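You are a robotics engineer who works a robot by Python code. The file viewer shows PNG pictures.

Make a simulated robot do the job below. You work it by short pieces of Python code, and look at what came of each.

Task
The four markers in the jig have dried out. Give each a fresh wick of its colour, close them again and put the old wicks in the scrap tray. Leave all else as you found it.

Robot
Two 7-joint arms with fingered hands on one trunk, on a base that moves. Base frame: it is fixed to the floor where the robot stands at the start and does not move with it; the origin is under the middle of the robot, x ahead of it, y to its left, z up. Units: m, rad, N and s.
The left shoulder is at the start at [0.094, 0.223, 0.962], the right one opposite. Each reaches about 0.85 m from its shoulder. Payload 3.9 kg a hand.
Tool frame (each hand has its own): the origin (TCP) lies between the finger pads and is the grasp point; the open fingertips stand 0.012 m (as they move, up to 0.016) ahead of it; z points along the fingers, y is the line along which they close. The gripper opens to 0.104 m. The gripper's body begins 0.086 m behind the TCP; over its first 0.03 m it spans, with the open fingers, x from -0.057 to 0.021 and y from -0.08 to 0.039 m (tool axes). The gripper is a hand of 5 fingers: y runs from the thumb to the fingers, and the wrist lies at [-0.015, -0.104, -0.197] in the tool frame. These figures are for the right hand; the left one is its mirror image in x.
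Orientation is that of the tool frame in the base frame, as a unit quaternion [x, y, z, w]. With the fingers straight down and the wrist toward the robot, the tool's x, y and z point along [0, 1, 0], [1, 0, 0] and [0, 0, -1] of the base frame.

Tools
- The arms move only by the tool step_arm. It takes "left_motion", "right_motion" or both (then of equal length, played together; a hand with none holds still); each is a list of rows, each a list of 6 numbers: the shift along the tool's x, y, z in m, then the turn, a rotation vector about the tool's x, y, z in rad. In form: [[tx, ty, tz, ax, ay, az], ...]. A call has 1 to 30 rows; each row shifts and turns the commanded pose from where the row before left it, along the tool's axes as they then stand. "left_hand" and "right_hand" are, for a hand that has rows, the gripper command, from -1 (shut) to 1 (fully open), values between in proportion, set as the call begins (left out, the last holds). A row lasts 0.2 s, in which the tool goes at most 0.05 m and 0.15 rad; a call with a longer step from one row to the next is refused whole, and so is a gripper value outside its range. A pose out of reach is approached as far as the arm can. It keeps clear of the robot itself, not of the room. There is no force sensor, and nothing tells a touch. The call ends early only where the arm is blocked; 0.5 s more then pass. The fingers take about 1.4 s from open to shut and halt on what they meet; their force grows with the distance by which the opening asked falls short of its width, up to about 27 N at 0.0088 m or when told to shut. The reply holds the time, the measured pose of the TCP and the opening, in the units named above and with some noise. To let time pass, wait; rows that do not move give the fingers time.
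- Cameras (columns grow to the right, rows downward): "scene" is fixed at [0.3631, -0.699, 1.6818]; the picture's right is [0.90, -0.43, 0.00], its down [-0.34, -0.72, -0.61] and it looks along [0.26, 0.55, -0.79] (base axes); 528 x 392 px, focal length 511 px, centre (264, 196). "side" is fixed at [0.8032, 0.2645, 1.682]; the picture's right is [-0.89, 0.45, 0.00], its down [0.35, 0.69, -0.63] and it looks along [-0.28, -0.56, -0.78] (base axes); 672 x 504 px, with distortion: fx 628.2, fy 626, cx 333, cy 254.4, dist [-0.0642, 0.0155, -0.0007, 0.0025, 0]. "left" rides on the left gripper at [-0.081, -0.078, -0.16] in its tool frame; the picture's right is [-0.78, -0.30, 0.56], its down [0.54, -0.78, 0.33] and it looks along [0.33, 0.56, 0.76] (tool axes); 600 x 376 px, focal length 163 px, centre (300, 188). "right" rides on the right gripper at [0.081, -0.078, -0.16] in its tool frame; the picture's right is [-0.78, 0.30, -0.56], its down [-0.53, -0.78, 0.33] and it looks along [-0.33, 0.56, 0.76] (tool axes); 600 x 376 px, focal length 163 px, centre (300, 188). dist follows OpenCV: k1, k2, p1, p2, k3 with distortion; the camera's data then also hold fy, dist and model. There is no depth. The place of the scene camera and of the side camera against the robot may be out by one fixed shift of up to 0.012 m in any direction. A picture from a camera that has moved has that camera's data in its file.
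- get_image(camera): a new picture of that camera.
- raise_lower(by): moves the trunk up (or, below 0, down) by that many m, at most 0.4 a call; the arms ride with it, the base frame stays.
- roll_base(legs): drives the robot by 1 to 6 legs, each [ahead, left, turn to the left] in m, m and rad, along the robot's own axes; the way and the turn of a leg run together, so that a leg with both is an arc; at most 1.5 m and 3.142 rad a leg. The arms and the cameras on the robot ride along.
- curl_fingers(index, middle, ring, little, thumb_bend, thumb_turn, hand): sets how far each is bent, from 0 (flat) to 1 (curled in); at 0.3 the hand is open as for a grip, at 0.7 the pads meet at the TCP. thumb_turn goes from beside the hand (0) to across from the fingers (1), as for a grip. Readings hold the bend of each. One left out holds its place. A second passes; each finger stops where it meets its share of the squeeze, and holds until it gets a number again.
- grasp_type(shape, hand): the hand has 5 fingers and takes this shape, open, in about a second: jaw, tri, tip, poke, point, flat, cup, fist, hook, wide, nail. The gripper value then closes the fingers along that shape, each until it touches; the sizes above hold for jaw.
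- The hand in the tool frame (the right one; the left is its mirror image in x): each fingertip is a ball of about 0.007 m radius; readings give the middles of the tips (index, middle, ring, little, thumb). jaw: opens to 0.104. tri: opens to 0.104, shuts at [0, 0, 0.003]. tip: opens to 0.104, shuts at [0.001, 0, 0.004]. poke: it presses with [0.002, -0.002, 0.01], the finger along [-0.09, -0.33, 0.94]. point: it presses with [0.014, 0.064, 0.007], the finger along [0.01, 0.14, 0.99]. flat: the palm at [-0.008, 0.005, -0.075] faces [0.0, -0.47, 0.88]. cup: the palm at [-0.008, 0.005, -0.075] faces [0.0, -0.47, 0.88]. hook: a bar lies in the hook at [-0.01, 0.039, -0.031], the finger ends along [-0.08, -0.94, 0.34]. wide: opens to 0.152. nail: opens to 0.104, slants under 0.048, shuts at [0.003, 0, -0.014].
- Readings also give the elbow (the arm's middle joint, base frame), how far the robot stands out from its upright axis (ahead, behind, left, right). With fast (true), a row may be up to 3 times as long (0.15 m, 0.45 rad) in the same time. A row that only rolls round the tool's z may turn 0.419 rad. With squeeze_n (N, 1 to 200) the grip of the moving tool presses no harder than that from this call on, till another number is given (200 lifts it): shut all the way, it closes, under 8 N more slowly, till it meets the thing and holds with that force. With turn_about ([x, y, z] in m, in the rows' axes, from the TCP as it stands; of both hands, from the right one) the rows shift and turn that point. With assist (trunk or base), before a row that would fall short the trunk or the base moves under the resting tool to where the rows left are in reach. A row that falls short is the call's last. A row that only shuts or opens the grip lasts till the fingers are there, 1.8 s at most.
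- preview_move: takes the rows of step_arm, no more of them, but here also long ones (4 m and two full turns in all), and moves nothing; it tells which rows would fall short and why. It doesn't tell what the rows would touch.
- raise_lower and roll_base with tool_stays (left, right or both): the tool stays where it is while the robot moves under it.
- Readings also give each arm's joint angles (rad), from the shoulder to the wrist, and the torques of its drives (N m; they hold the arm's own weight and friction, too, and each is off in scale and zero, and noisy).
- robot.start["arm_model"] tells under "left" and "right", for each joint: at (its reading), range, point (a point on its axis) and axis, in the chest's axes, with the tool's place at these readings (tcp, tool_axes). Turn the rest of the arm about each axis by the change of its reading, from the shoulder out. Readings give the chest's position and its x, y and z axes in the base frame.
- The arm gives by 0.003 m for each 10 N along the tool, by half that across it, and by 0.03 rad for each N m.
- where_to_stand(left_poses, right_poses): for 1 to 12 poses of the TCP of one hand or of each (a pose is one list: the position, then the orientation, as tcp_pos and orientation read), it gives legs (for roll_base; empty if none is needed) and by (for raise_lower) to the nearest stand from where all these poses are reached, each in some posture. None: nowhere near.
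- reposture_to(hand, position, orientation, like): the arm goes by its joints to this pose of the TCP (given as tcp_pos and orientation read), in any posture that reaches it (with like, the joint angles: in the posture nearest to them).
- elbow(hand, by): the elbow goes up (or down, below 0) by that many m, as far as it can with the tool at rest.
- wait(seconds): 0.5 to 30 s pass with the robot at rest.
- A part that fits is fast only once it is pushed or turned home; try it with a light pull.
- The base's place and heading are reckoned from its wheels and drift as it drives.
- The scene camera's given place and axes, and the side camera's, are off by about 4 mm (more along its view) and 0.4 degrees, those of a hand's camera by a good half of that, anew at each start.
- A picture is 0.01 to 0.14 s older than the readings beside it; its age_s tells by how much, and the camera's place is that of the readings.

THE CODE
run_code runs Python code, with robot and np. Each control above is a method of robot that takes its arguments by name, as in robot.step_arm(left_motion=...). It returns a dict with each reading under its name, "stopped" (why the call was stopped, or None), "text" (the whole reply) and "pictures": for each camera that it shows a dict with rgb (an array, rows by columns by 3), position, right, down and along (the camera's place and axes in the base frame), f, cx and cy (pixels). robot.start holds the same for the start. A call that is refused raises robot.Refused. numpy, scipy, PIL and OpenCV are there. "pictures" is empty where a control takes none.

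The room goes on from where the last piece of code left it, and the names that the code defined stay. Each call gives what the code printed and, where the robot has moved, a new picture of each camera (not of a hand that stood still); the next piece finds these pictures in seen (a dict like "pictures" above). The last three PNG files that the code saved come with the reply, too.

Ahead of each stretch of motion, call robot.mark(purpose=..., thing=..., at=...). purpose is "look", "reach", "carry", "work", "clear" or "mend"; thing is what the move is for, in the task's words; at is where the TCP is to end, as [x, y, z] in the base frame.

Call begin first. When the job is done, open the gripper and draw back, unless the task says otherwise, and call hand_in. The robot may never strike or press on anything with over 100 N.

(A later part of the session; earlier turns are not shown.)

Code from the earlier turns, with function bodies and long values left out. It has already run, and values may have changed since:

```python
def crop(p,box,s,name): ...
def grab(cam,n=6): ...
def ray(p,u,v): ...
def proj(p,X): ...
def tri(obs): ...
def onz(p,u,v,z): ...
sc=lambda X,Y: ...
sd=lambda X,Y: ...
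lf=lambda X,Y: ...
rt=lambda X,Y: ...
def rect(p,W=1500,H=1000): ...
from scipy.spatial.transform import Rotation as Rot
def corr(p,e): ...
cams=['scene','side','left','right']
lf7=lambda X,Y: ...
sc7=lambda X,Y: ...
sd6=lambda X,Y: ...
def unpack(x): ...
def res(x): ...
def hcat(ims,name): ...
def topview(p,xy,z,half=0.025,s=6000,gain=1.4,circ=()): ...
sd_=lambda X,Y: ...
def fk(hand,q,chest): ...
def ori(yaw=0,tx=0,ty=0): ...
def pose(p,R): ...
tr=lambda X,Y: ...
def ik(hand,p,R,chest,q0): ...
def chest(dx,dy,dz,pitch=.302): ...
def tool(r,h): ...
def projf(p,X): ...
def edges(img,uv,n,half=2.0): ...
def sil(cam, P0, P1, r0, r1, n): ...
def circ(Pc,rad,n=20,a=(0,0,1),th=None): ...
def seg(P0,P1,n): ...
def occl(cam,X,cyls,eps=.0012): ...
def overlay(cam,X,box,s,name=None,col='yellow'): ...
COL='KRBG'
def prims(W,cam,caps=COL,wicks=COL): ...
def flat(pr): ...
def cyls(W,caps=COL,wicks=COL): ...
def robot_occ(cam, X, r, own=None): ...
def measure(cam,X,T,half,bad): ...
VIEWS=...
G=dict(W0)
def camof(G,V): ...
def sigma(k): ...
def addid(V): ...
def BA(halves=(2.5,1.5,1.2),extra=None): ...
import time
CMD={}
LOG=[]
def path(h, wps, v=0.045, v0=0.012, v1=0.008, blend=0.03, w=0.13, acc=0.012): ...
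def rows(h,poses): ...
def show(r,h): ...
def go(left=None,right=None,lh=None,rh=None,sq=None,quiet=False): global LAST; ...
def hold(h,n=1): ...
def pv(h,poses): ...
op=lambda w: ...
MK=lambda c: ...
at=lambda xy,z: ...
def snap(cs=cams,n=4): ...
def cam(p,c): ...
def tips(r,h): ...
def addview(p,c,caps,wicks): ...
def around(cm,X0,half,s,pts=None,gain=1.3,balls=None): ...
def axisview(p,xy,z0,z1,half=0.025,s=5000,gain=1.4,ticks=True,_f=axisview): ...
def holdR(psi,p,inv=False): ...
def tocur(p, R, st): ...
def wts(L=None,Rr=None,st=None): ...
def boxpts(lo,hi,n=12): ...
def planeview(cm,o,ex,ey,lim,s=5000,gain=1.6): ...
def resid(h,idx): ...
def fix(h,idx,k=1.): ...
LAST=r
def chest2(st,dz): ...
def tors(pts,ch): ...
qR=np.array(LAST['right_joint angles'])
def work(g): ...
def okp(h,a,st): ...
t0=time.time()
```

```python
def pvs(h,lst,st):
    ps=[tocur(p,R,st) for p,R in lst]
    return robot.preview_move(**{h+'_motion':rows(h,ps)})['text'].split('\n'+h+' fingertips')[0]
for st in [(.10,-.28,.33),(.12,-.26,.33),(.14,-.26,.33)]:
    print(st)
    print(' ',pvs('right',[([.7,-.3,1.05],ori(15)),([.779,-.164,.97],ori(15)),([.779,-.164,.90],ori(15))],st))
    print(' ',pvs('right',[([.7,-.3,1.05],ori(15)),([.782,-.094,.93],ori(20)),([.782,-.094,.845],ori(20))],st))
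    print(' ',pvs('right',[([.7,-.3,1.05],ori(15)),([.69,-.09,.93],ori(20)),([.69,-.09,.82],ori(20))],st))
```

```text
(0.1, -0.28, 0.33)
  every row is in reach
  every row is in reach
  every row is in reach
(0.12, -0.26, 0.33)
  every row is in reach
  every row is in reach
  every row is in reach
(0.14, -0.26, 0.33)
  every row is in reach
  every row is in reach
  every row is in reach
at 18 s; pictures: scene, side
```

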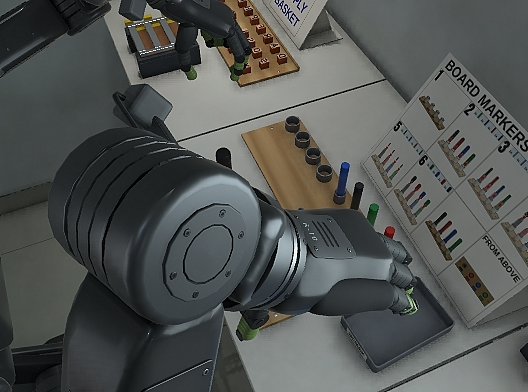

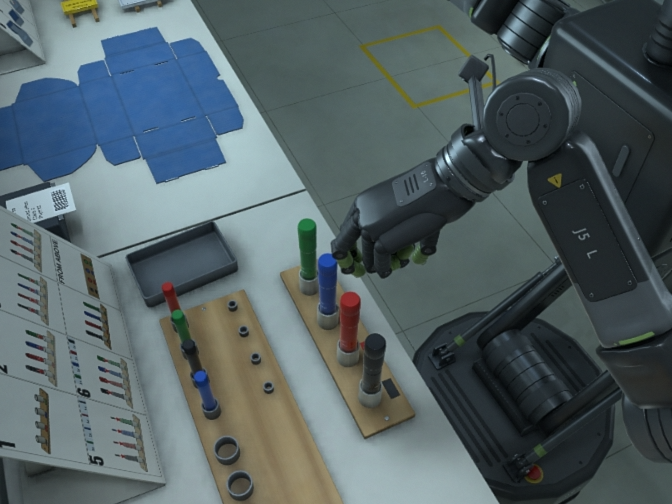

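```python
st=(.11,-.27,.33)
RH=holdR(-28,15);ap=np.array([np.cos(np.radians(-28)),np.sin(np.radians(-28)),0])
lst=[(at(MK('K'),.93)-.09*ap,RH),(at(MK('K'),.875)-.05*ap,RH),(at(MK('K'),.875),RH)]
for c0,c in zip('KRB','RBG'): lst+=[(at(MK(c0),.875)-.05*ap,RH),(at(MK(c),.875)-.05*ap,RH),(at(MK(c),.875),RH)]
print(pvs('left',lst,st))
print(pvs('right',[(at(MK('K'),1.05),ori(25)),(at(MK('K'),.92),ori(25)),(at(MK('G'),1.05),ori(25)),(at(MK('G'),.92),ori(25))],st))
```

```text
every row is in reach
every row is in reach
at 18 s; pictures: scene, side
```

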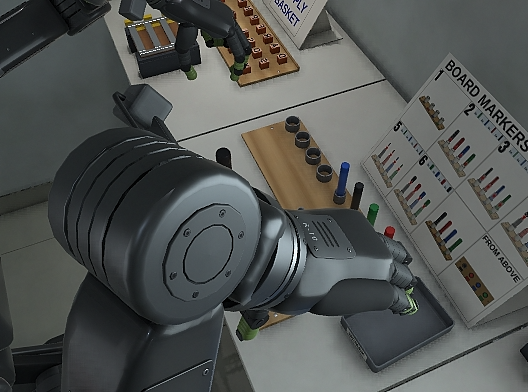

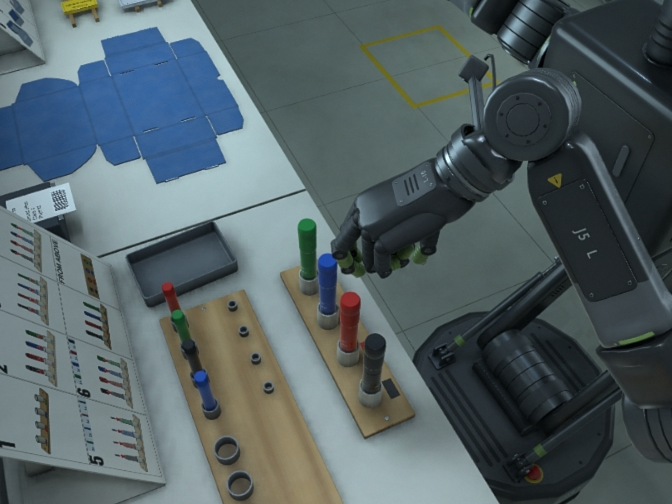

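```python
rb=LAST
robot.mark(purpose="reach",thing="barrel of the black marker",at=at(MK('K'),.875).tolist())
r1=robot.roll_base(legs=[[0.012,-0.112,0.327]])
r=robot.grasp_type(shape='tri',hand='right');LAST=r
print(r1['stopped'],r1['left_tcp_pos'],r1['right_tcp_pos']);print(r['text'])
for h in('left','right'):
    a,b=tool(r1,h),tool(r,h)
    CMD[h]=[(a[0]+b[0])/2,Rot.from_matrix([a[1],b[1]]).mean().as_matrix()]
LOG.clear()
for rr in(r1,r): LOG.append(({h:(CMD[h][0].copy(),CMD[h][1].copy()) for h in CMD},rr))
```

```text
None [0.5372, -0.0389, 1.1561] [0.6066, -0.5098, 1.2942]
t: 20.4
left_tcp_pos: [0.5375, -0.0368, 1.1561]
left_orientation: [0.715, 0.699, -0.002, 0.002]
left_width: 0.0505
left_shape: tri
left_bend: [0.5, 0.51, 0.95, 0.96, 0.5, 1.0]
left_fingertips: [[-0.0088, 0.0318, 0.0036], [0.0087, 0.032, 0.0039], [0.0251, -0.007, -0.0548], [0.0351, -0.0082, -0.0606], [0.0002, -0.0337, 0.0033]]
left_joint angles: [1.66, 0.494, -0.894, 1.803, 1.223, -1.822, 0.784]
left_joint torques: [10.7, -0.08, 6.69, -0.79, -0.61, 0.62, 0.09]
left_elbow: [0.2995, 0.1796, 1.168]
right_tcp_pos: [0.6087, -0.5077, 1.2954]
right_orientation: [0.583, 0.813, 0.001, -0.001]
right_width: 0.1023
right_shape: tri
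right_bend: [0.31, 0.3, 0.92, 0.92, 0.3, 0.97]
right_fingertips: [[0.0071, 0.0582, 0.0028], [-0.0089, 0.0582, 0.0035], [-0.0248, -0.0078, -0.0516], [-0.0352, -0.0093, -0.0557], [-0.0005, -0.0595, 0.0021]]
right_joint angles: [2.187, 1.098, -1.052, 1.595, -1.606, 2.009, -2.662]
right_joint torques: [10.36, -8.34, 3.86, 0.12, -0.48, -0.69, -0.06]
right_elbow: [0.4273, -0.6984, 1.2412]
trunk travel left (down, up): [-0.262, 0.13]
robot x, y, heading: [0.1136, -0.2724, 0.332]
stands out: [0.546, 0.388, 0.439, 0.58]
chest position: [0.102, -0.2752, 1.1461]
chest axes: [[0.9449, 0.3213, -0.063], [-0.3219, 0.9468, 0.0011], [0.06, 0.0193, 0.998]]
at 20 s; pictures: scene, right, left, side
```

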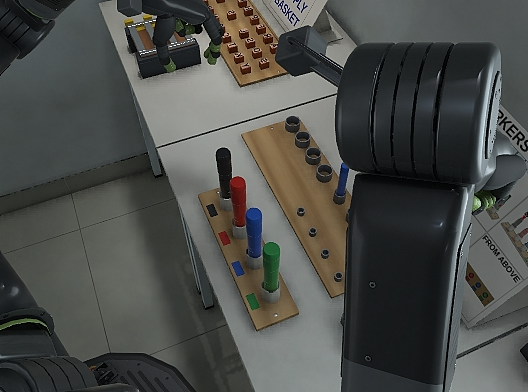

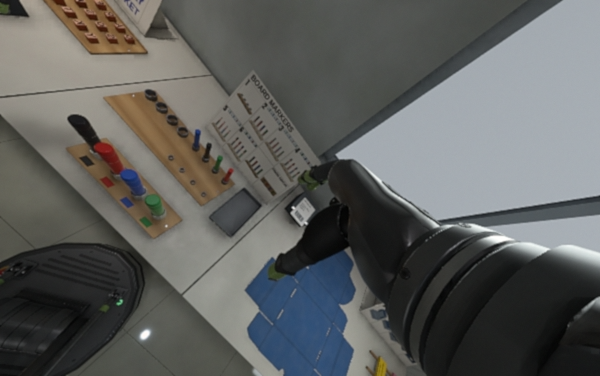

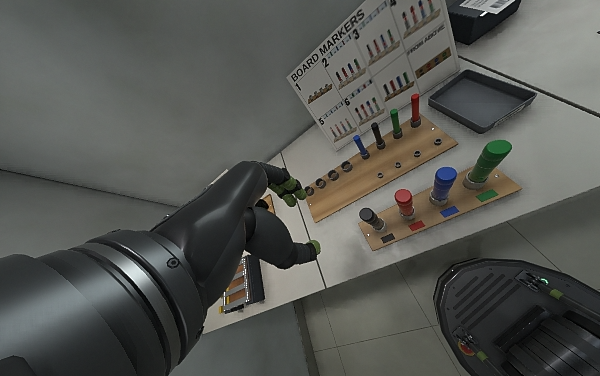

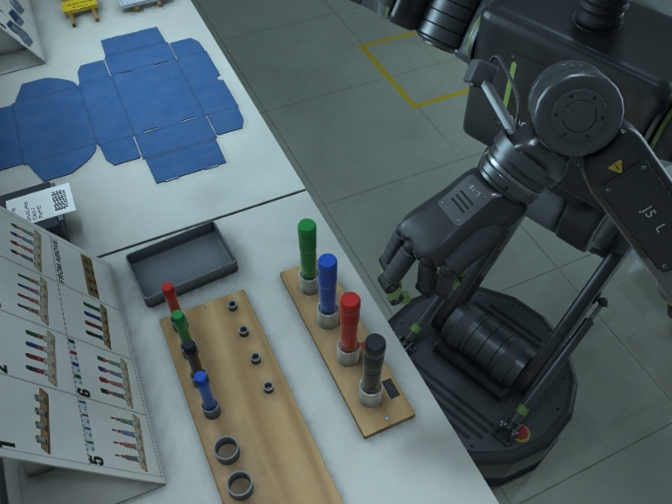

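```python
for V in VIEWS: V['ep']=0 if V['pre'] else 1
for i in range(3,6): G['od%d'%i]=0.
def camof(G,V):
    c=V['c'];q=corr(V['p'],np.array([G['E%s%d'%(c,i)] for i in range(6)]))
    if c in('scene','side'): q['position']=q['position']+[G['sh0'],G['sh1'],G['sh2']]
    else:
        for e in range(V.get('ep',2),2):
            Rz=Rot.from_euler('z',G['od%d'%(3*e+2)]).as_matrix();o=np.array([.1,-.2,0]);q['position']=Rz@(q['position']-o)+o+[G['od%d'%(3*e)],G['od%d'%(3*e+1)],0]
            for k in('right','down','along'):q[k]=Rz@q[k]
        if 'id' in V: q=corr(q,np.array([G['v%d_%d'%(V['id'],i)] for i in range(6)]))
    return q
_sig=sigma
def sigma(k,_f=_sig):
    if k[0]=='v': return .0006 if int(k[-1])<3 else .0015
    if k[:2]=='od': return .004
    return _f(k)
_prims=prims
def prims(W,cam,caps=COL,wicks=COL,_f=_prims):
    # a capital letter: marker as at the start; left out: marker not used
    return [p for p in _f(W,cam,caps,wicks) if not(p[0][:3]=='bar' and p[0][3] not in caps)]
D=snap()
for c in('left','right'): addview(D[c],c,'RBG',COL)
SD=BA((3,1.5,1.2))
print([(c,MK(c)) for c in COL],G['capz'],SD['mxK'],SD['myK'],[round(G['od%d'%i],4) for i in range(6)])
def hspheres(h,w=.05):
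    m=1 if h=='right' else -1;a=w/2+.007;S_=[]
    def line(p,q,r0,r1,n):
        for t in np.linspace(0,1,n):S_.append((np.array(p)*(1-t)+np.array(q)*t,r0*(1-t)+r1*t))
    for x in(.008,-.009):
        pip=[x,.031+(a-.018)*.75,-.015-(a-.018)*.35];line([x,a,.004],pip,.0075,.009,4);line(pip,[x,.029,-.068],.009,.011,5)
    for x,z in((-.027,-.022),(-.044,-.03)):
        line([x,.028,-.07],[x,.012,z],.011,.009,4);line([x,.012,z],[x*.85,-.008,z-.03],.009,.0075,3)
    j=[0,-.032-(a-.018)*.55,-.042];line([0,-a-.001,.003],j,.0075,.012,5);line(j,[0,-.028,-.085],.012,.014,4)
    for x in(.003,-.018,-.04): line([x,.02,-.075],[x*.7-.004,-.035,-.115],.019,.025,4)
    line([-.015,-.045,-.12],[-.015,-.075,-.16],.033,.037,3);S_.append((np.array([-.015,-.104,-.197]),.058))
    S_.append((np.array([.086,-.086,-.172]),.024));line([.02,-.08,-.17],[.08,-.085,-.172],.012,.01,3)
    return np.array([p*[m,1,1] for p,_ in S_]),np.array([r_ for _,r_ in S_])
def hw(h,pose_,w):
    P_,r_=hspheres(h,w);return pose_[0]+P_@pose_[1].T,r_
def dcyl(P_,c):
    x,y,z0,z1,rad=c;dr=np.hypot(P_[:,0]-x,P_[:,1]-y)-rad;dz=np.maximum(z0-P_[:,2],P_[:,2]-z1)
    return np.where((dr>0)&(dz>0),np.hypot(dr,dz),np.maximum(dr,dz))
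def obstacles(skip='',wicks=COL,extra={}):
    o={}
    for c in COL:
        o['sleeve'+c]=(*MK(c),.8,.846,.0175)
        if c not in skip:o['marker'+c]=(*MK(c),.8,.97,.014)
        if c in wicks:o['wick'+c]=(G['wx'+c],G['wy'+c],.8,.917,.0085)
    o.update(extra);return o
def clear(h,poses,w,obs,other=None,wo=.03,pr=True):
    best={}
    for i,ps in enumerate(poses):
        P_,r_=hw(h,ps,w)
        d={k:(dcyl(P_,c)-r_).min() for k,c in obs.items()}
        ov=P_[:,0]+r_>.45
        if ov.any(): d['table']=(P_[ov,2]-r_[ov]).min()-.808
        oh='left' if h=='right' else 'right';po=CMD[oh] if other is None else other[min(i,len(other)-1)]
        Q,q=hw(oh,po,wo);d['hand']=(np.linalg.norm(P_[:,None]-Q[None],axis=2)-r_[:,None]-q[None]).min()
        for k,v in d.items():
            if k not in best or v<best[k][0]:best[k]=(v,i)
    o=[(k,round(float(v)*1e3),i) for k,(v,i) in sorted(best.items(),key=lambda a:a[1][0])[:4]]
    if pr:print(h,len(poses),'rows; clearance mm',o)
    return o
ZH=.876;RW=ori(20)
plL=path('left',[(at(MK('K'),.99)-.10*ap,RH),(at(MK('K'),ZH)-.075*ap,RH),(at(MK('K'),ZH)-.035*ap,RH)],blend=.04)
plR=path('right',[(at(MK('K')+[.01,-.06],1.08),RW),(at(MK('K'),1.04),RW),(at(MK('K'),.995),RW)],v=.035)
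clear('left',plL,.05,obstacles(),plR,.06);clear('right',plR,.06,obstacles(),plL,.05)
pv('left',plL);pv('right',plR)
for c in COL:
  for g in(0,20,35):
    print(c,g,end=' ');clear('right',[(at(MK(c),z),ori(g)) for z in(.92,.935,.958)],.04,obstacles(c),[(at(MK(c),ZH),RH)],.024)
clear('left',[(at(MK('R'),ZH)-d*ap,RH) for d in(.05,.04,.03,.02,.01,0)],.042,obstacles('R'))
```

```text
[('scene', 258, 0.12), ('side', 214, 0.17), ('left', 190, 0.11), ('right', 285, 0.19), ('scene', 264, 0.11), ('side', 145, 0.17), ('left', 205, 0.17), ('right', 264, 0.15), ('left', 236, 0.1), ('left', 215, 0.1), ('right', 223, 0.21)]
[('K', array([ 0.5593, -0.0817])), ('R', array([ 0.5565, -0.1567])), ('B', array([ 0.5539, -0.2318])), ('G', array([ 0.551 , -0.3069]))] 0.9694764465736043 0.0012572371948671814 0.0011864703124756812 [np.float64(-0.0), np.float64(-0.0016), np.float64(0.0007), np.float64(-0.0005), np.float64(-0.001), np.float64(-0.0059)]
left 19 rows; clearance mm [('markerK', 22, 18), ('table', 24, 17), ('sleeveK', 28, 18), ('markerR', 52, 18)]
right 17 rows; clearance mm [('markerK', 24, 16), ('markerR', 53, 16), ('hand', 85, 14), ('markerB', 108, 16)]
left hand would fall short: row 10, 11, 12, 13, 14 (row 10: joint 4 at its end (1 is at the shoulder); short by 0.004 m and 0.035 rad; another posture of the arm reaches the last pose; with assist the robot looks for a place from which the rows are in reach)
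left fingertips at the last pose, as now bent (base frame): [[0.548, -0.039, 0.883], [0.544, -0.037, 0.866], [0.472, -0.043, 0.866], [0.464, -0.04, 0.857], [0.514, -0.096, 0.875]]
every row is in reach
right fingertips at the last pose, as now bent (base frame): [[0.609, -0.054, 0.993], [0.616, -0.069, 0.992], [0.559, -0.107, 1.047], [0.562, -0.118, 1.052], [0.502, -0.101, 0.993]]
K 0 right 3 rows; clearance mm [('markerR', 11, 0), ('hand', 19, 0), ('sleeveK', 63, 0), ('sleeveR', 81, 0)]
K 20 right 3 rows; clearance mm [('hand', 17, 0), ('markerR', 18, 0), ('sleeveK', 63, 0), ('sleeveR', 80, 0)]
K 35 right 3 rows; clearance mm [('hand', 16, 0), ('markerR', 24, 0), ('sleeveK', 63, 0), ('sleeveR', 76, 0)]
R 0 right 3 rows; clearance mm [('markerB', 11, 0), ('hand', 19, 0), ('markerK', 46, 0), ('sleeveR', 63, 0)]
R 20 right 3 rows; clearance mm [('hand', 17, 0), ('markerB', 19, 0), ('markerK', 37, 0), ('sleeveR', 63, 0)]
R 35 right 3 rows; clearance mm [('hand', 16, 0), ('markerB', 24, 0), ('markerK', 29, 0), ('sleeveR', 63, 0)]
B 0 right 3 rows; clearance mm [('markerG', 12, 0), ('hand', 19, 0), ('markerR', 46, 0), ('sleeveB', 63, 0)]
B 20 right 3 rows; clearance mm [('hand', 17, 0), ('markerG', 19, 0), ('markerR', 38, 0), ('sleeveB', 63, 0)]
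B 35 right 3 rows; clearance mm [('hand', 16, 0), ('markerG', 24, 0), ('markerR', 29, 0), ('sleeveB', 63, 0)]
G 0 right 3 rows; clearance mm [('hand', 19, 0), ('markerB', 46, 0), ('sleeveG', 63, 0), ('sleeveB', 81, 0)]
G 20 right 3 rows; clearance mm [('hand', 17, 0), ('markerB', 38, 0), ('sleeveG', 63, 0), ('sleeveB', 75, 0)]
G 35 right 3 rows; clearance mm [('hand', 16, 0), ('markerB', 29, 0), ('sleeveG', 63, 0), ('sleeveB', 72, 0)]
left 6 rows; clearance mm [('markerK', 6, 4), ('sleeveR', 7, 5), ('sleeveK', 20, 4), ('table', 24, 0)]
at 20 s; pictures: scene, side
```

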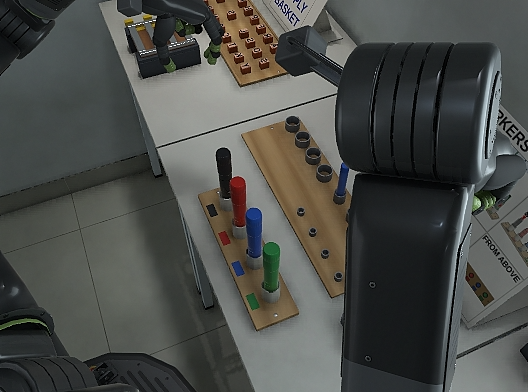

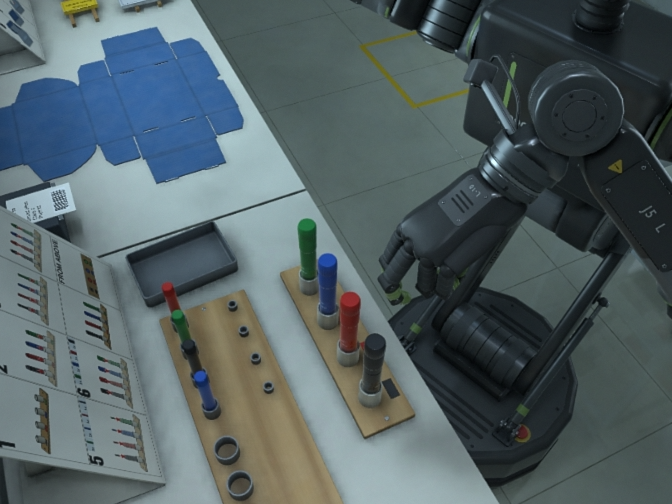

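```python
plL=path('left',[(at(MK('K'),.915)-.062*ap+[0,.01,0],RH),(at(MK('K'),ZH)-.05*ap,RH),(at(MK('K'),ZH)-.03*ap,RH)],blend=.03)
clear('left',plL,.05,obstacles(),plR,.06);pv('left',plL)
ch=(np.array(LAST['chest position']),np.array(LAST['chest axes']).T);q=np.array(LAST['left_joint angles'])
for ps in plL[::2]:
    q,e,m_,pts=ik('left',ps[0],ps[1],ch,q);print(ps[0],q.round(2),pts[3])
```

```text
left 17 rows; clearance mm [('markerK', 19, 16), ('table', 24, 16), ('sleeveK', 25, 16), ('markerR', 48, 16)]
every row is in reach
left fingertips at the last pose, as now bent (base frame): [[0.553, -0.042, 0.883], [0.549, -0.039, 0.866], [0.477, -0.045, 0.866], [0.469, -0.042, 0.857], [0.519, -0.098, 0.875]]
[ 0.5363 -0.038   1.1486] [ 2.06  0.66 -1.47  1.84  1.5  -1.38  0.92] [0.2371 0.2044 1.2586]
[ 0.5323 -0.0386  1.1192] [ 1.94  0.76 -1.42  1.99  1.35 -1.3   1.16] [0.2221 0.2267 1.2229]
[ 0.5273 -0.0393  1.0821] [ 1.74  0.87 -1.35  2.17  1.1  -1.23  1.46] [0.2023 0.2463 1.1726]
[ 0.5223 -0.04    1.0451] [ 1.4   0.92 -1.18  2.31  0.78 -1.23  1.73] [0.184  0.2527 1.1027]
[ 0.5172 -0.0408  1.008 ] [ 0.8   0.79 -0.77  2.4   0.41 -1.3   1.76] [0.1568 0.2167 0.9766]
[ 0.5122 -0.0415  0.9709] [ 0.26  0.44 -0.42  2.42  0.09 -1.21  1.55] [0.0974 0.0984 0.8531]
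[ 0.5074 -0.0422  0.9357] [ 0.01  0.3  -0.39  2.37 -0.18 -0.94  1.72] [0.0382 0.0338 0.8278]
[ 0.51   -0.0507  0.8948] [-0.12  0.2  -0.41  2.25 -0.39 -0.72  1.89] [ 0.0096 -0.0073  0.8232]
[ 0.5328 -0.0676  0.876 ] [-0.07  0.16 -0.46  2.14 -0.49 -0.69  1.96] [ 0.0284 -0.0163  0.8195]
at 20 s; pictures: scene, side
```

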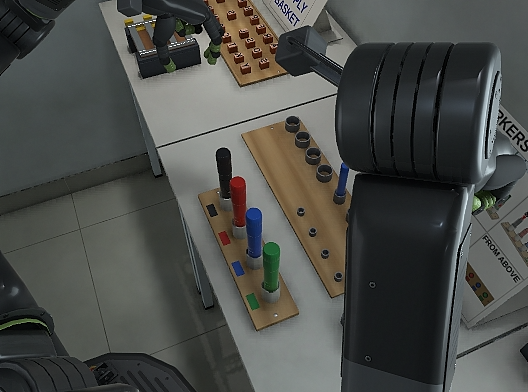

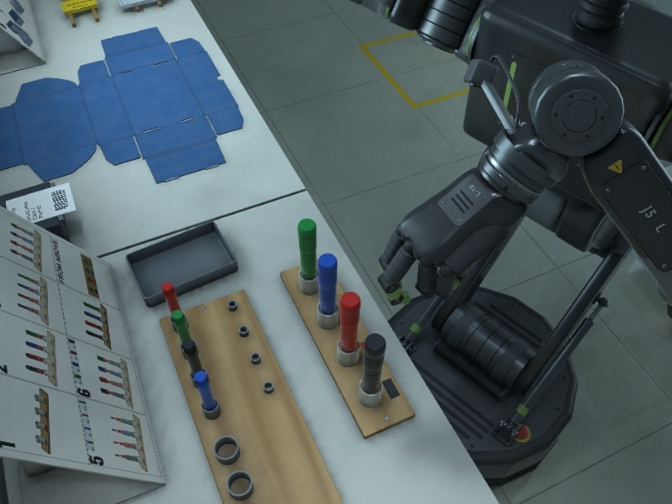

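```python
robot.mark(purpose="reach",thing="barrel and cap of the black marker",at=at(MK('K'),ZH).tolist())
r=go(left=plL,right=plR,lh=op(.044),rh=op(.048));print(r['text'])
```

```text
left t 25.2 tcp [ 0.532  -0.0673  0.8748] err mm [-0.8  0.3 -1.2] rot mrad [ 3.  4. -1.] w 0.0449 stopped None
right t 25.2 tcp [ 0.5578 -0.0821  0.9955] err mm [-1.5 -0.4  0.5] rot mrad [ 1.  2. -1.] w 0.0495 stopped None
t: 25.2
left_tcp_pos: [0.532, -0.0673, 0.8748]
left_orientation: [0.193, 0.771, -0.147, 0.589]
left_width: 0.0449
left_shape: tri
left_bend: [0.53, 0.53, 0.95, 0.96, 0.52, 1.0]
left_fingertips: [[-0.0088, 0.0295, 0.0044], [0.0092, 0.0287, 0.0037], [0.0251, -0.007, -0.0548], [0.0351, -0.0082, -0.0606], [0.0004, -0.0308, 0.003]]
left_joint angles: [0.199, 0.506, -0.827, 2.143, -0.644, -0.937, 2.485]
left_joint torques: [4.5, 0.95, 3.59, 5.23, -1.24, 0.45, -0.11]
left_elbow: [0.07, 0.1065, 0.8536]
right_tcp_pos: [0.5578, -0.0821, 0.9955]
right_orientation: [0.574, 0.819, 0.0, -0.001]
right_width: 0.0495
right_shape: tri
right_bend: [0.51, 0.51, 0.95, 0.96, 0.51, 1.0]
right_fingertips: [[0.0092, 0.0319, 0.0042], [-0.0093, 0.0321, 0.0032], [-0.0244, -0.0075, -0.0545], [-0.0361, -0.009, -0.0618], [0.0004, -0.0323, 0.0027]]
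right_joint angles: [1.792, 0.246, -1.59, 1.778, -2.061, 1.52, -1.616]
right_joint torques: [16.48, -0.08, 6.32, 0.04, -1.1, -0.09, -0.01]
right_elbow: [0.5275, -0.4272, 1.1972]
left joints allow a turn about the tool's z of: [5.061, -2.094]
right joints allow a turn about the tool's z of: [1.92, -1.047]
trunk travel left (down, up): [-0.262, 0.13]
robot x, y, heading: [0.1136, -0.2724, 0.332]
stands out: [0.55, 0.388, 0.445, 0.335]
chest position: [0.0999, -0.274, 1.1471]
chest axes: [[0.9449, 0.3212, -0.063], [-0.3218, 0.9468, -0.0006], [0.0595, 0.0208, 0.998]]
at 25 s; pictures: scene, right, left, side
```

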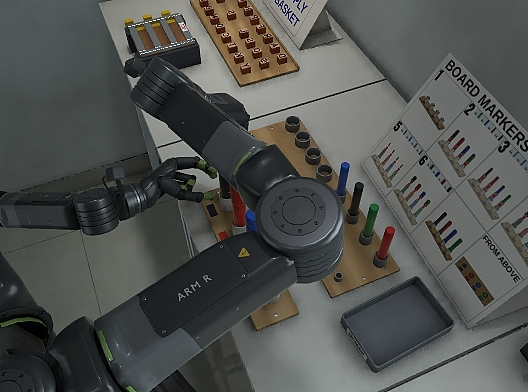

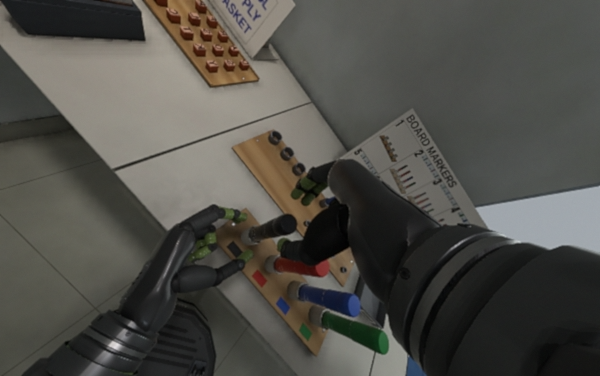

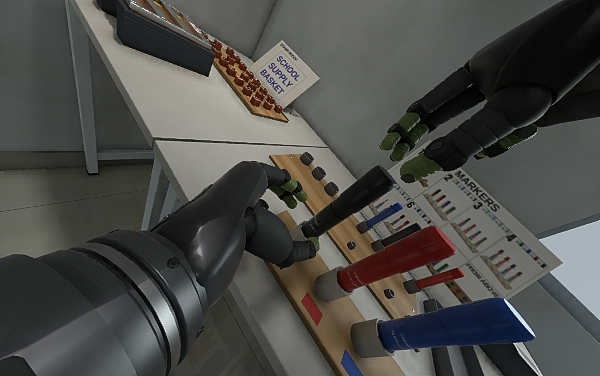

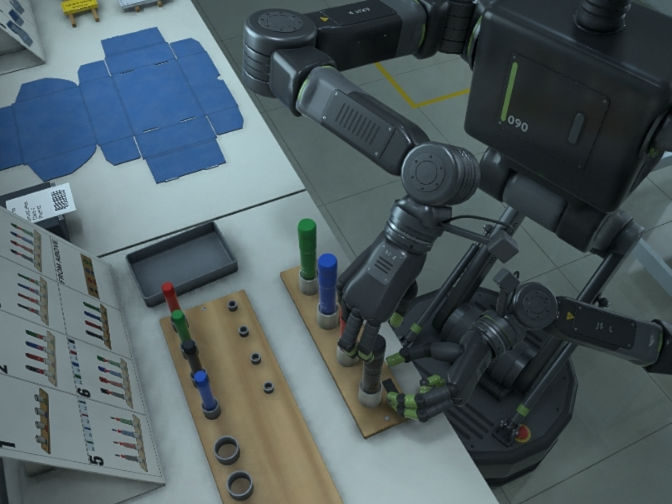

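```python
D=snap()
for c in('left','right'): addview(D[c],c,'RBG',COL)
SD=BA((2.5,1.5,1.2))
print([(c,MK(c)) for c in COL],G['capz'],SD['mxR'],SD['myR'],SD['capz'])
print({c:np.array([G['E%s%d'%(c,i)] for i in range(6)]) for c in cams})
for V in VIEWS[-4:]: print(V['c'],np.array([G['v%d_%d'%(V['id'],i)] for i in range(6)]))
STATE=dict(caps='RBG',wicks=COL)
def reg(p,c,r=None,pr=False):
    c0=cam(p,c)
    if c in('scene','side'): return c0
    r=r or LAST;e=np.zeros(6);sg=np.array([.0008]*3+[.002]*3)
    for half in(2.5,1.5,1.2):
        cm=corr(c0,e);nm,X,T=flat(prims(G,cm,STATE['caps'],STATE['wicks']))
        ok,uv,n=measure(cm,X,T,half,occl(cm,X,cyls(G,STATE['caps'],STATE['wicks']))|robot_occ(cm,X,r,c))
        f=lambda e:((projf(corr(c0,e),X[ok])-uv[ok])*n[ok]).sum(1)
        for it in range(2):
            r0=f(e);J=np.stack([(f(e+np.eye(6)[i]*1e-5)-r0)/1e-5 for i in range(6)],1);w=1/(1+(r0/(half/4))**2)/.6**2
            e=e-np.linalg.solve(J.T@(J*w[:,None])+np.diag(1/sg**2),J.T@(w*r0)+e/sg**2)
    if pr: print('reg',c,ok.sum(),np.round(e*1e3,1),round(float(np.median(np.abs(f(e)))),2))
    return corr(c0,e)
def look(cs=cams,n=4,pr=False):
    global D,K
    D=snap(cs,n);K={c:reg(D[c],c,pr=pr) for c in cs};return K
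def fitcyl(cs,xy0,xy1,z0,z1,rad,halves=(3,2,1.2),obs=None,tilt_sd=.05,pr=True,robot_mask=False,zr=None):
    # axis through (xy0,z0) and (xy1,z1); zr: per camera range of z to use
    x=np.r_[xy0,xy1,rad].astype(float);x00=x.copy();info={}
    def pts(x,c):
        a,b=(zr or {}).get(c,(z0,z1));f=lambda z:np.r_[x[:2]+(x[2:4]-x[:2])*(z-z0)/(z1-z0),z]
        return sil(K[c],f(a),f(b),x[4],x[4],12)
    for half in halves:
        M={}
        for c in cs:
            X,T=pts(x,c);bad=np.zeros(len(X),bool)
            if obs: bad|=occl(K[c],X,obs)
            if robot_mask: bad|=robot_occ(K[c],X,LAST,c)
            M[c]=measure(K[c],X,T,half,bad)
        def f(x): return [((projf(K[c],pts(x,c)[0][M[c][0]])-M[c][1][M[c][0]])*M[c][2][M[c][0]]).sum(1) for c in cs]
        pri=lambda x:np.r_[(x[:2]-x00[:2])/.01,((x[2:4]-x[:2])-(x00[2:4]-x00[:2]))/(tilt_sd*(z1-z0)),(x[4]-x00[4])/.0003]
        for it in range(3):
            r0=np.concatenate(f(x));p0=pri(x);J=np.stack([(np.concatenate(f(x+np.eye(5)[i]*1e-5))-r0)/1e-5 for i in range(5)],1);Jp=np.stack([(pri(x+np.eye(5)[i]*1e-5)-p0)/1e-5 for i in range(5)],1)
            w=1/(1+(r0/(half/3))**2)/.5**2;H=J.T@(J*w[:,None])+Jp.T@Jp;x=x-np.linalg.solve(H,J.T@(w*r0)+Jp.T@p0)
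    if pr: print('axis z%.3f'%z0,x[:2],'z%.3f'%z1,x[2:4],'r %.4f'%x[4],'tilt mrad',np.round((x[2:4]-x[:2])/(z1-z0)*1e3),'sd',np.round(np.sqrt(np.diag(np.linalg.inv(H)))[:4]*1e3,1),{c:(len(a),round(float(np.median(np.abs(a))),2) if len(a) else None) for c,a in zip(cs,f(x))})
    return lambda z:x[:2]+(x[2:4]-x[:2])*(z-z0)/(z1-z0)
def toolof(h):
    # tool pose implied by the registered hand camera
    return K[h]['position']-(Rc(K[h])@MOUNT[h][1].T)@MOUNT[h][0],Rc(K[h])@MOUNT[h][1].T
Rc=lambda p:np.stack([p['right'],p['down'],p['along']],1)
look(pr=True)
o=obstacles('K');ax=fitcyl(['left','right','side'],MK('K'),MK('K'),.925,.962,.0138,obs=list(o.values()),robot_mask=True)
ab=fitcyl(['left','right','side'],MK('K'),MK('K'),.865,.90,.0122,obs=list(o.values()),robot_mask=True)
tp=np.r_[tips(LAST,'left')[[0,1,4]],tips(LAST,'right')[[0,1,4]]]
hcat([around(K[c],at(MK('K'),.93),hf,s,circ(at(ax(.969),G['capz']),.0135)[0],balls=tp,gain=1.6) for c,hf,s in(('left',80,4),('right',53,6),('side',53,6))],'a.png')
```

```text
[('scene', 225, 0.11), ('side', 178, 0.16), ('left', 183, 0.12), ('right', 249, 0.2), ('scene', 230, 0.1), ('side', 125, 0.16), ('left', 206, 0.15), ('right', 245, 0.16), ('left', 225, 0.09), ('left', 215, 0.1), ('right', 217, 0.22), ('left', 148, 0.21), ('right', 112, 0.14)]
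[('K', array([ 0.5609, -0.0836])), ('R', array([ 0.5581, -0.1585])), ('B', array([ 0.5555, -0.2335])), ('G', array([ 0.5527, -0.3087]))] 0.9707699800411786 0.0010424879128683897 0.0007646873731924087 0.0009345098123071481
{'scene': array([-0.001 ,  0.0016,  0.0022,  0.0038, -0.0042,  0.001 ]), 'side': array([-0.0005,  0.0009, -0.0017,  0.0006,  0.0035,  0.0007]), 'left': array([ 0.0003, -0.0024, -0.    , -0.0044, -0.0016,  0.0024]), 'right': array([ 0.0014, -0.002 , -0.0015,  0.0034,  0.0013, -0.0004])}
left [-0.0002 -0.     -0.0004  0.0002 -0.001  -0.0009]
right [ 0.0003 -0.0002 -0.      0.001  -0.0005  0.    ]
left [-0.0003 -0.0004 -0.0002 -0.0001 -0.0002  0.0008]
right [0.0001 0.0001 0.0001 0.     0.0005 0.0001]
reg left 155 [-0.3 -0.6 -0.  -0.8 -0.2  0.7] 0.2
reg right 116 [0.  0.1 0.1 0.  0.5 0.1] 0.12
axis z0.925 [ 0.5617 -0.0839] z0.962 [ 0.5608 -0.0839] r 0.0138 tilt mrad [-24.  -1.] sd [0.4 0.2 0.4 0.2] {'left': (24, 0.11), 'right': (16, 0.17), 'side': (12, 0.06)}
axis z0.865 [ 0.5611 -0.0834] z0.900 [ 0.5611 -0.0835] r 0.0121 tilt mrad [-2. -2.] sd [0.4 0.2 0.4 0.2] {'left': (24, 0.25), 'right': (24, 0.1), 'side': (24, 0.53)}
at 25 s; pictures: a.png
```

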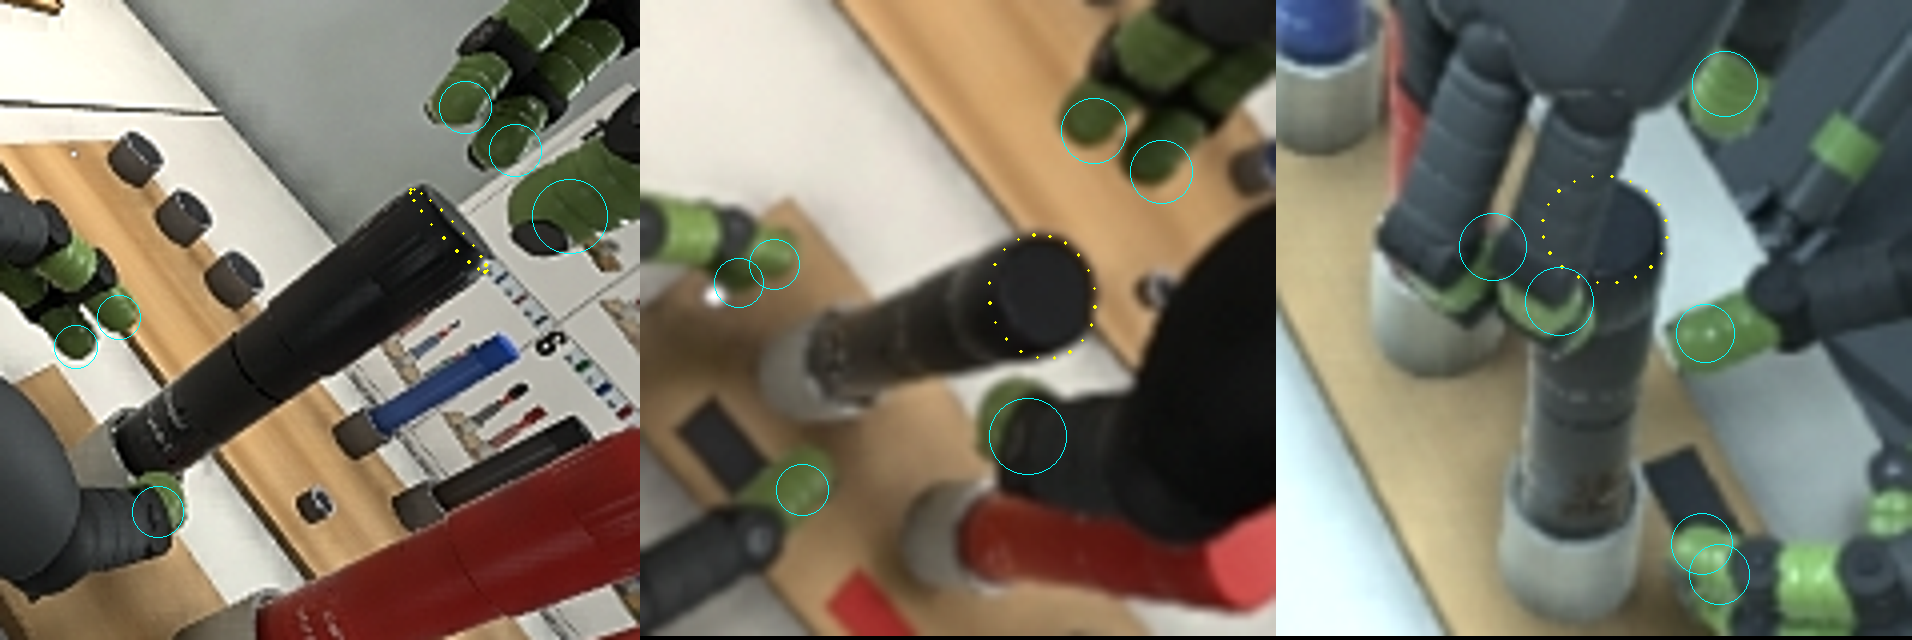

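```python
fix('left',range(len(LOG)));fix('right',range(len(LOG)))
def holdpos(xy,R=None):
    R=RH if R is None else R
    return at(xy,ZH)-R@np.array([0,-.0009,.0035])
def toppos(xy,z,R,yc=.0009): return at(xy,z)-R@np.array([.0002,yc,0])
def centre(r,h):
    T=np.array(r[h+'_fingertips'])[[0,1,4],:2];A_=2*(T[1:]-T[0]);b=(T[1:]**2).sum(1)-(T[0]**2).sum();c=np.linalg.solve(A_,b)
    return np.round(c*1e3,1),round(float(np.linalg.norm(T[0]-c))*1e3,1)
def ft(r,h): print(h,'tips mm',(np.array(r[h+'_fingertips'])[[0,1,4]]*1e3).round(1).tolist(),'w',r[h+'_width'],'circle',centre(r,h) if h=='right' else '','tq',r[h+'_joint torques'])
AX=np.array([.5611,-.0836]);ZCAP=.959
r=go(left=path('left',[(holdpos(AX),RH)],v=.015),right=path('right',[(toppos(AX,ZCAP,RW),RW)],v=.015))
r=go(left=hold('left'),lh=op(.018));ft(r,'left')
look(['left','right','side'],pr=True)
ab=fitcyl(['left','right','side'],AX,AX,.885,.91,.0122,obs=list(o.values()),robot_mask=True)
ax=fitcyl(['left','right','side'],AX,AX,.92,.95,.0135,obs=list(o.values()),robot_mask=True)
tp=np.r_[tips(LAST,'left')[[0,1,4]],tips(LAST,'right')[[0,1,4]]]
hcat([around(K[c],at(MK('K'),.92),hf,s,circ(at(ax(.969),G['capz']),.0135)[0],balls=tp,gain=1.6) for c,hf,s in(('left',80,4),('right',53,6),('side',53,6))],'a.png')
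```

```text
fix left [-0.3  0.1 -0.4] [ 0.9  1.2 -0.5] sd [0.4 0.9 0.6]
fix right [-0.5 -0.1  0.2] [ 0.4  0.5 -0.3] sd [1.1 0.9 0.5]
left t 26.2 tcp [ 0.5582 -0.0809  0.8772] err mm [-0.3  0.3  0.3] rot mrad [ 3.  4. -1.] w 0.0449 stopped None
right t 26.2 tcp [ 0.5592 -0.0824  0.96  ] err mm [-1.1  1.7  1. ] rot mrad [ 1.  2. -1.] w 0.0495 stopped None
left t 27.7 tcp [ 0.5583 -0.0804  0.8781] err mm [-0.2  0.8  1.2] rot mrad [ 3.  4. -1.] w 0.0188 stopped None
left tips mm [[-8.0, 14.4, 4.4], [9.0, 15.4, 3.0], [-1.0, -20.0, 3.8]] w 0.0188 circle  tq [5.1, 1.38, 4.84, 4.58, -1.12, 0.25, 0.02]
reg left 138 [-0.4 -0.   0.1 -1.8 -0.2  1.3] 0.2
reg right 90 [ 0.3 -0.2 -0.  -0.7  0.8  0. ] 0.13
axis z0.885 [ 0.5619 -0.0819] z0.910 [ 0.5621 -0.0814] r 0.0125 tilt mrad [ 9. 18.] sd [0.6 0.3 0.5 0.2] {'left': (16, 0.09), 'right': (15, 0.04), 'side': (9, 0.34)}
axis z0.920 [ 0.5601 -0.081 ] z0.950 [ 0.5606 -0.0797] r 0.0133 tilt mrad [17. 45.] sd [0.4 0.3 0.5 0.2] {'left': (14, 0.14), 'right': (21, 0.16), 'side': (11, 0.12)}
at 28 s; pictures: scene, right, left, side, a.png
```

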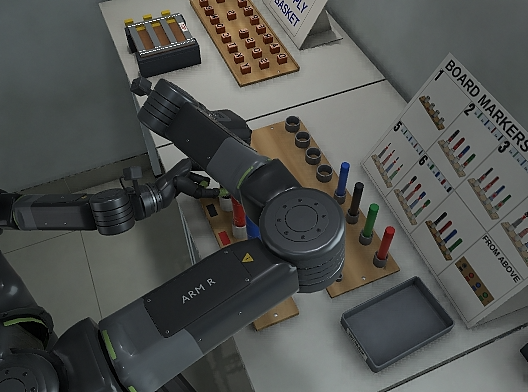

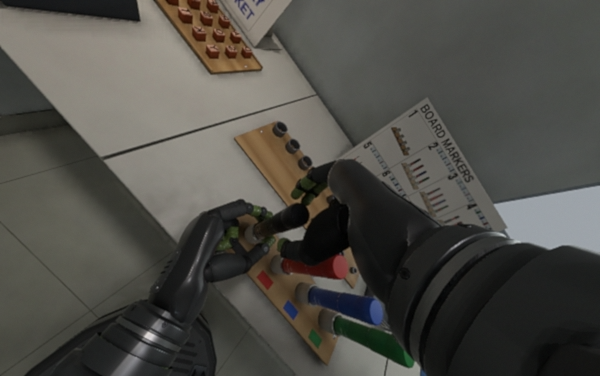

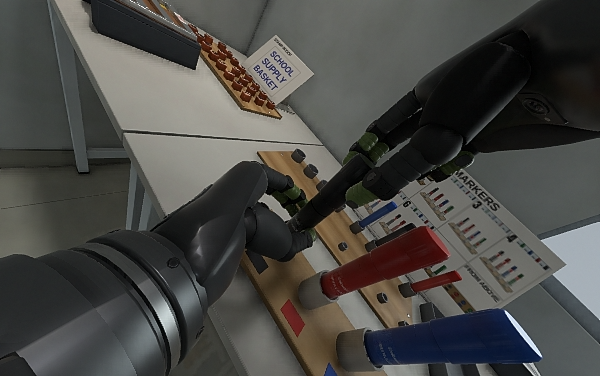

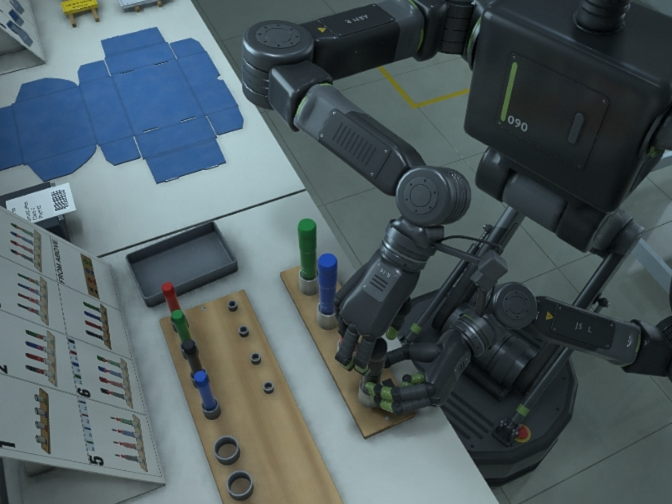

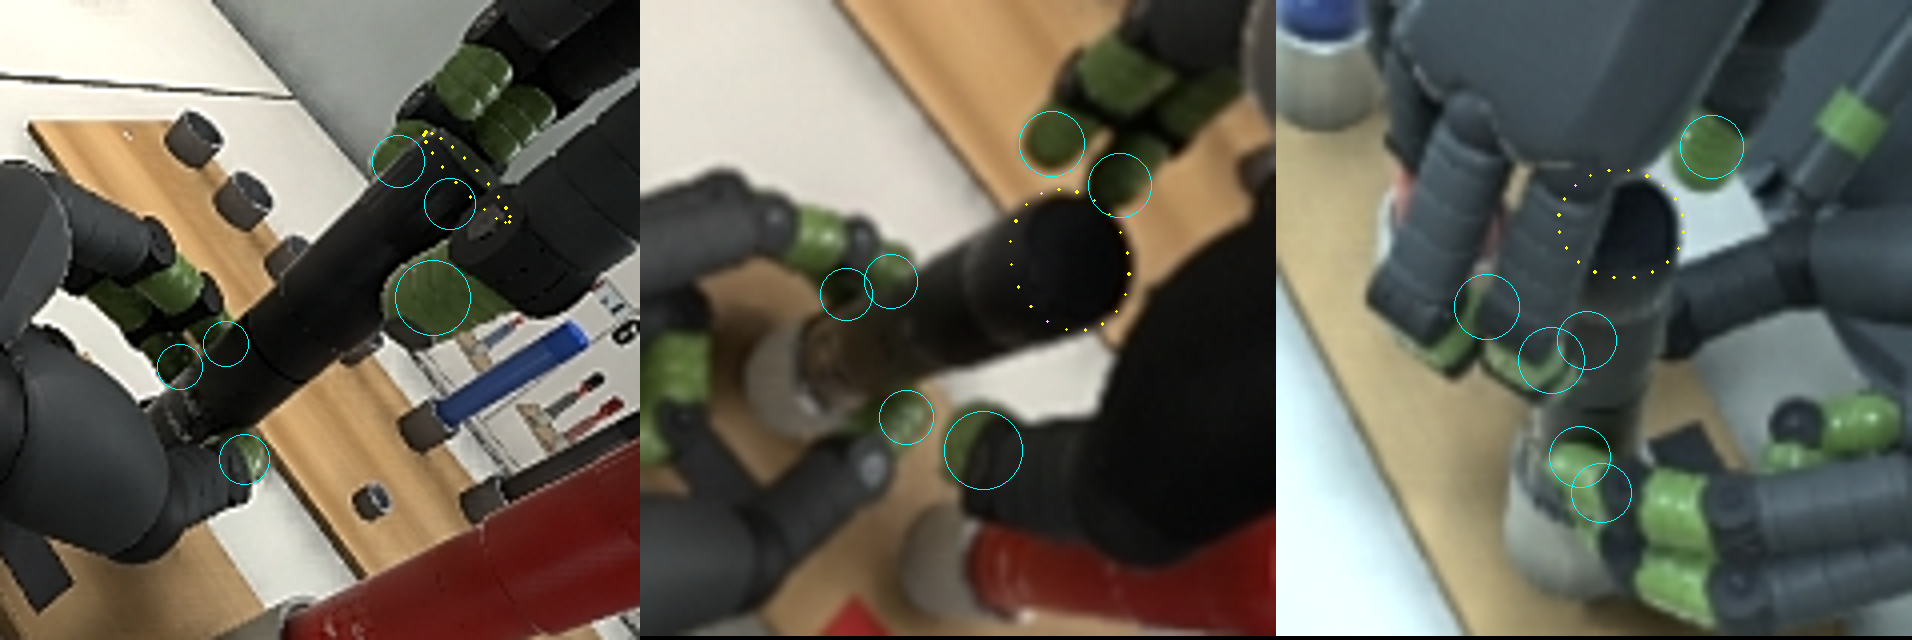

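```python
look(['left','right','side'],n=8)
tp=tips(LAST,'left')[[0,1,4]]
print(tp, 'dist to axis',[np.round((p[:2]-ab(p[2]))*1e3,1) for p in tp])
def gam(cm,g=.55):
    q=dict(cm);q['rgb']=(255*(cm['rgb']/255.)**g).astype(np.uint8);return q
hcat([around(gam(K[c]),at(MK('K'),.88),hf,s,gain=1.1) for c,hf,s in(('left',35,9),('right',21,15),('side',26,12))],'a.png')
hcat([around(gam(K[c]),at(MK('K'),.88),hf,s,circ(at(ab(.876),.876),.0122)[0],balls=tp,gain=1.1) for c,hf,s in(('left',35,9),('right',21,15),('side',26,12))],'b.png')
```

```text
[[ 0.5707 -0.0707  0.8847]
 [ 0.566  -0.0671  0.8686]
 [ 0.5524 -0.0999  0.8781]] dist to axis [array([ 8.8, 11.2]), array([ 4.3, 15.1]), array([ -9.5, -17.9])]
at 28 s; pictures: a.png, b.png
```

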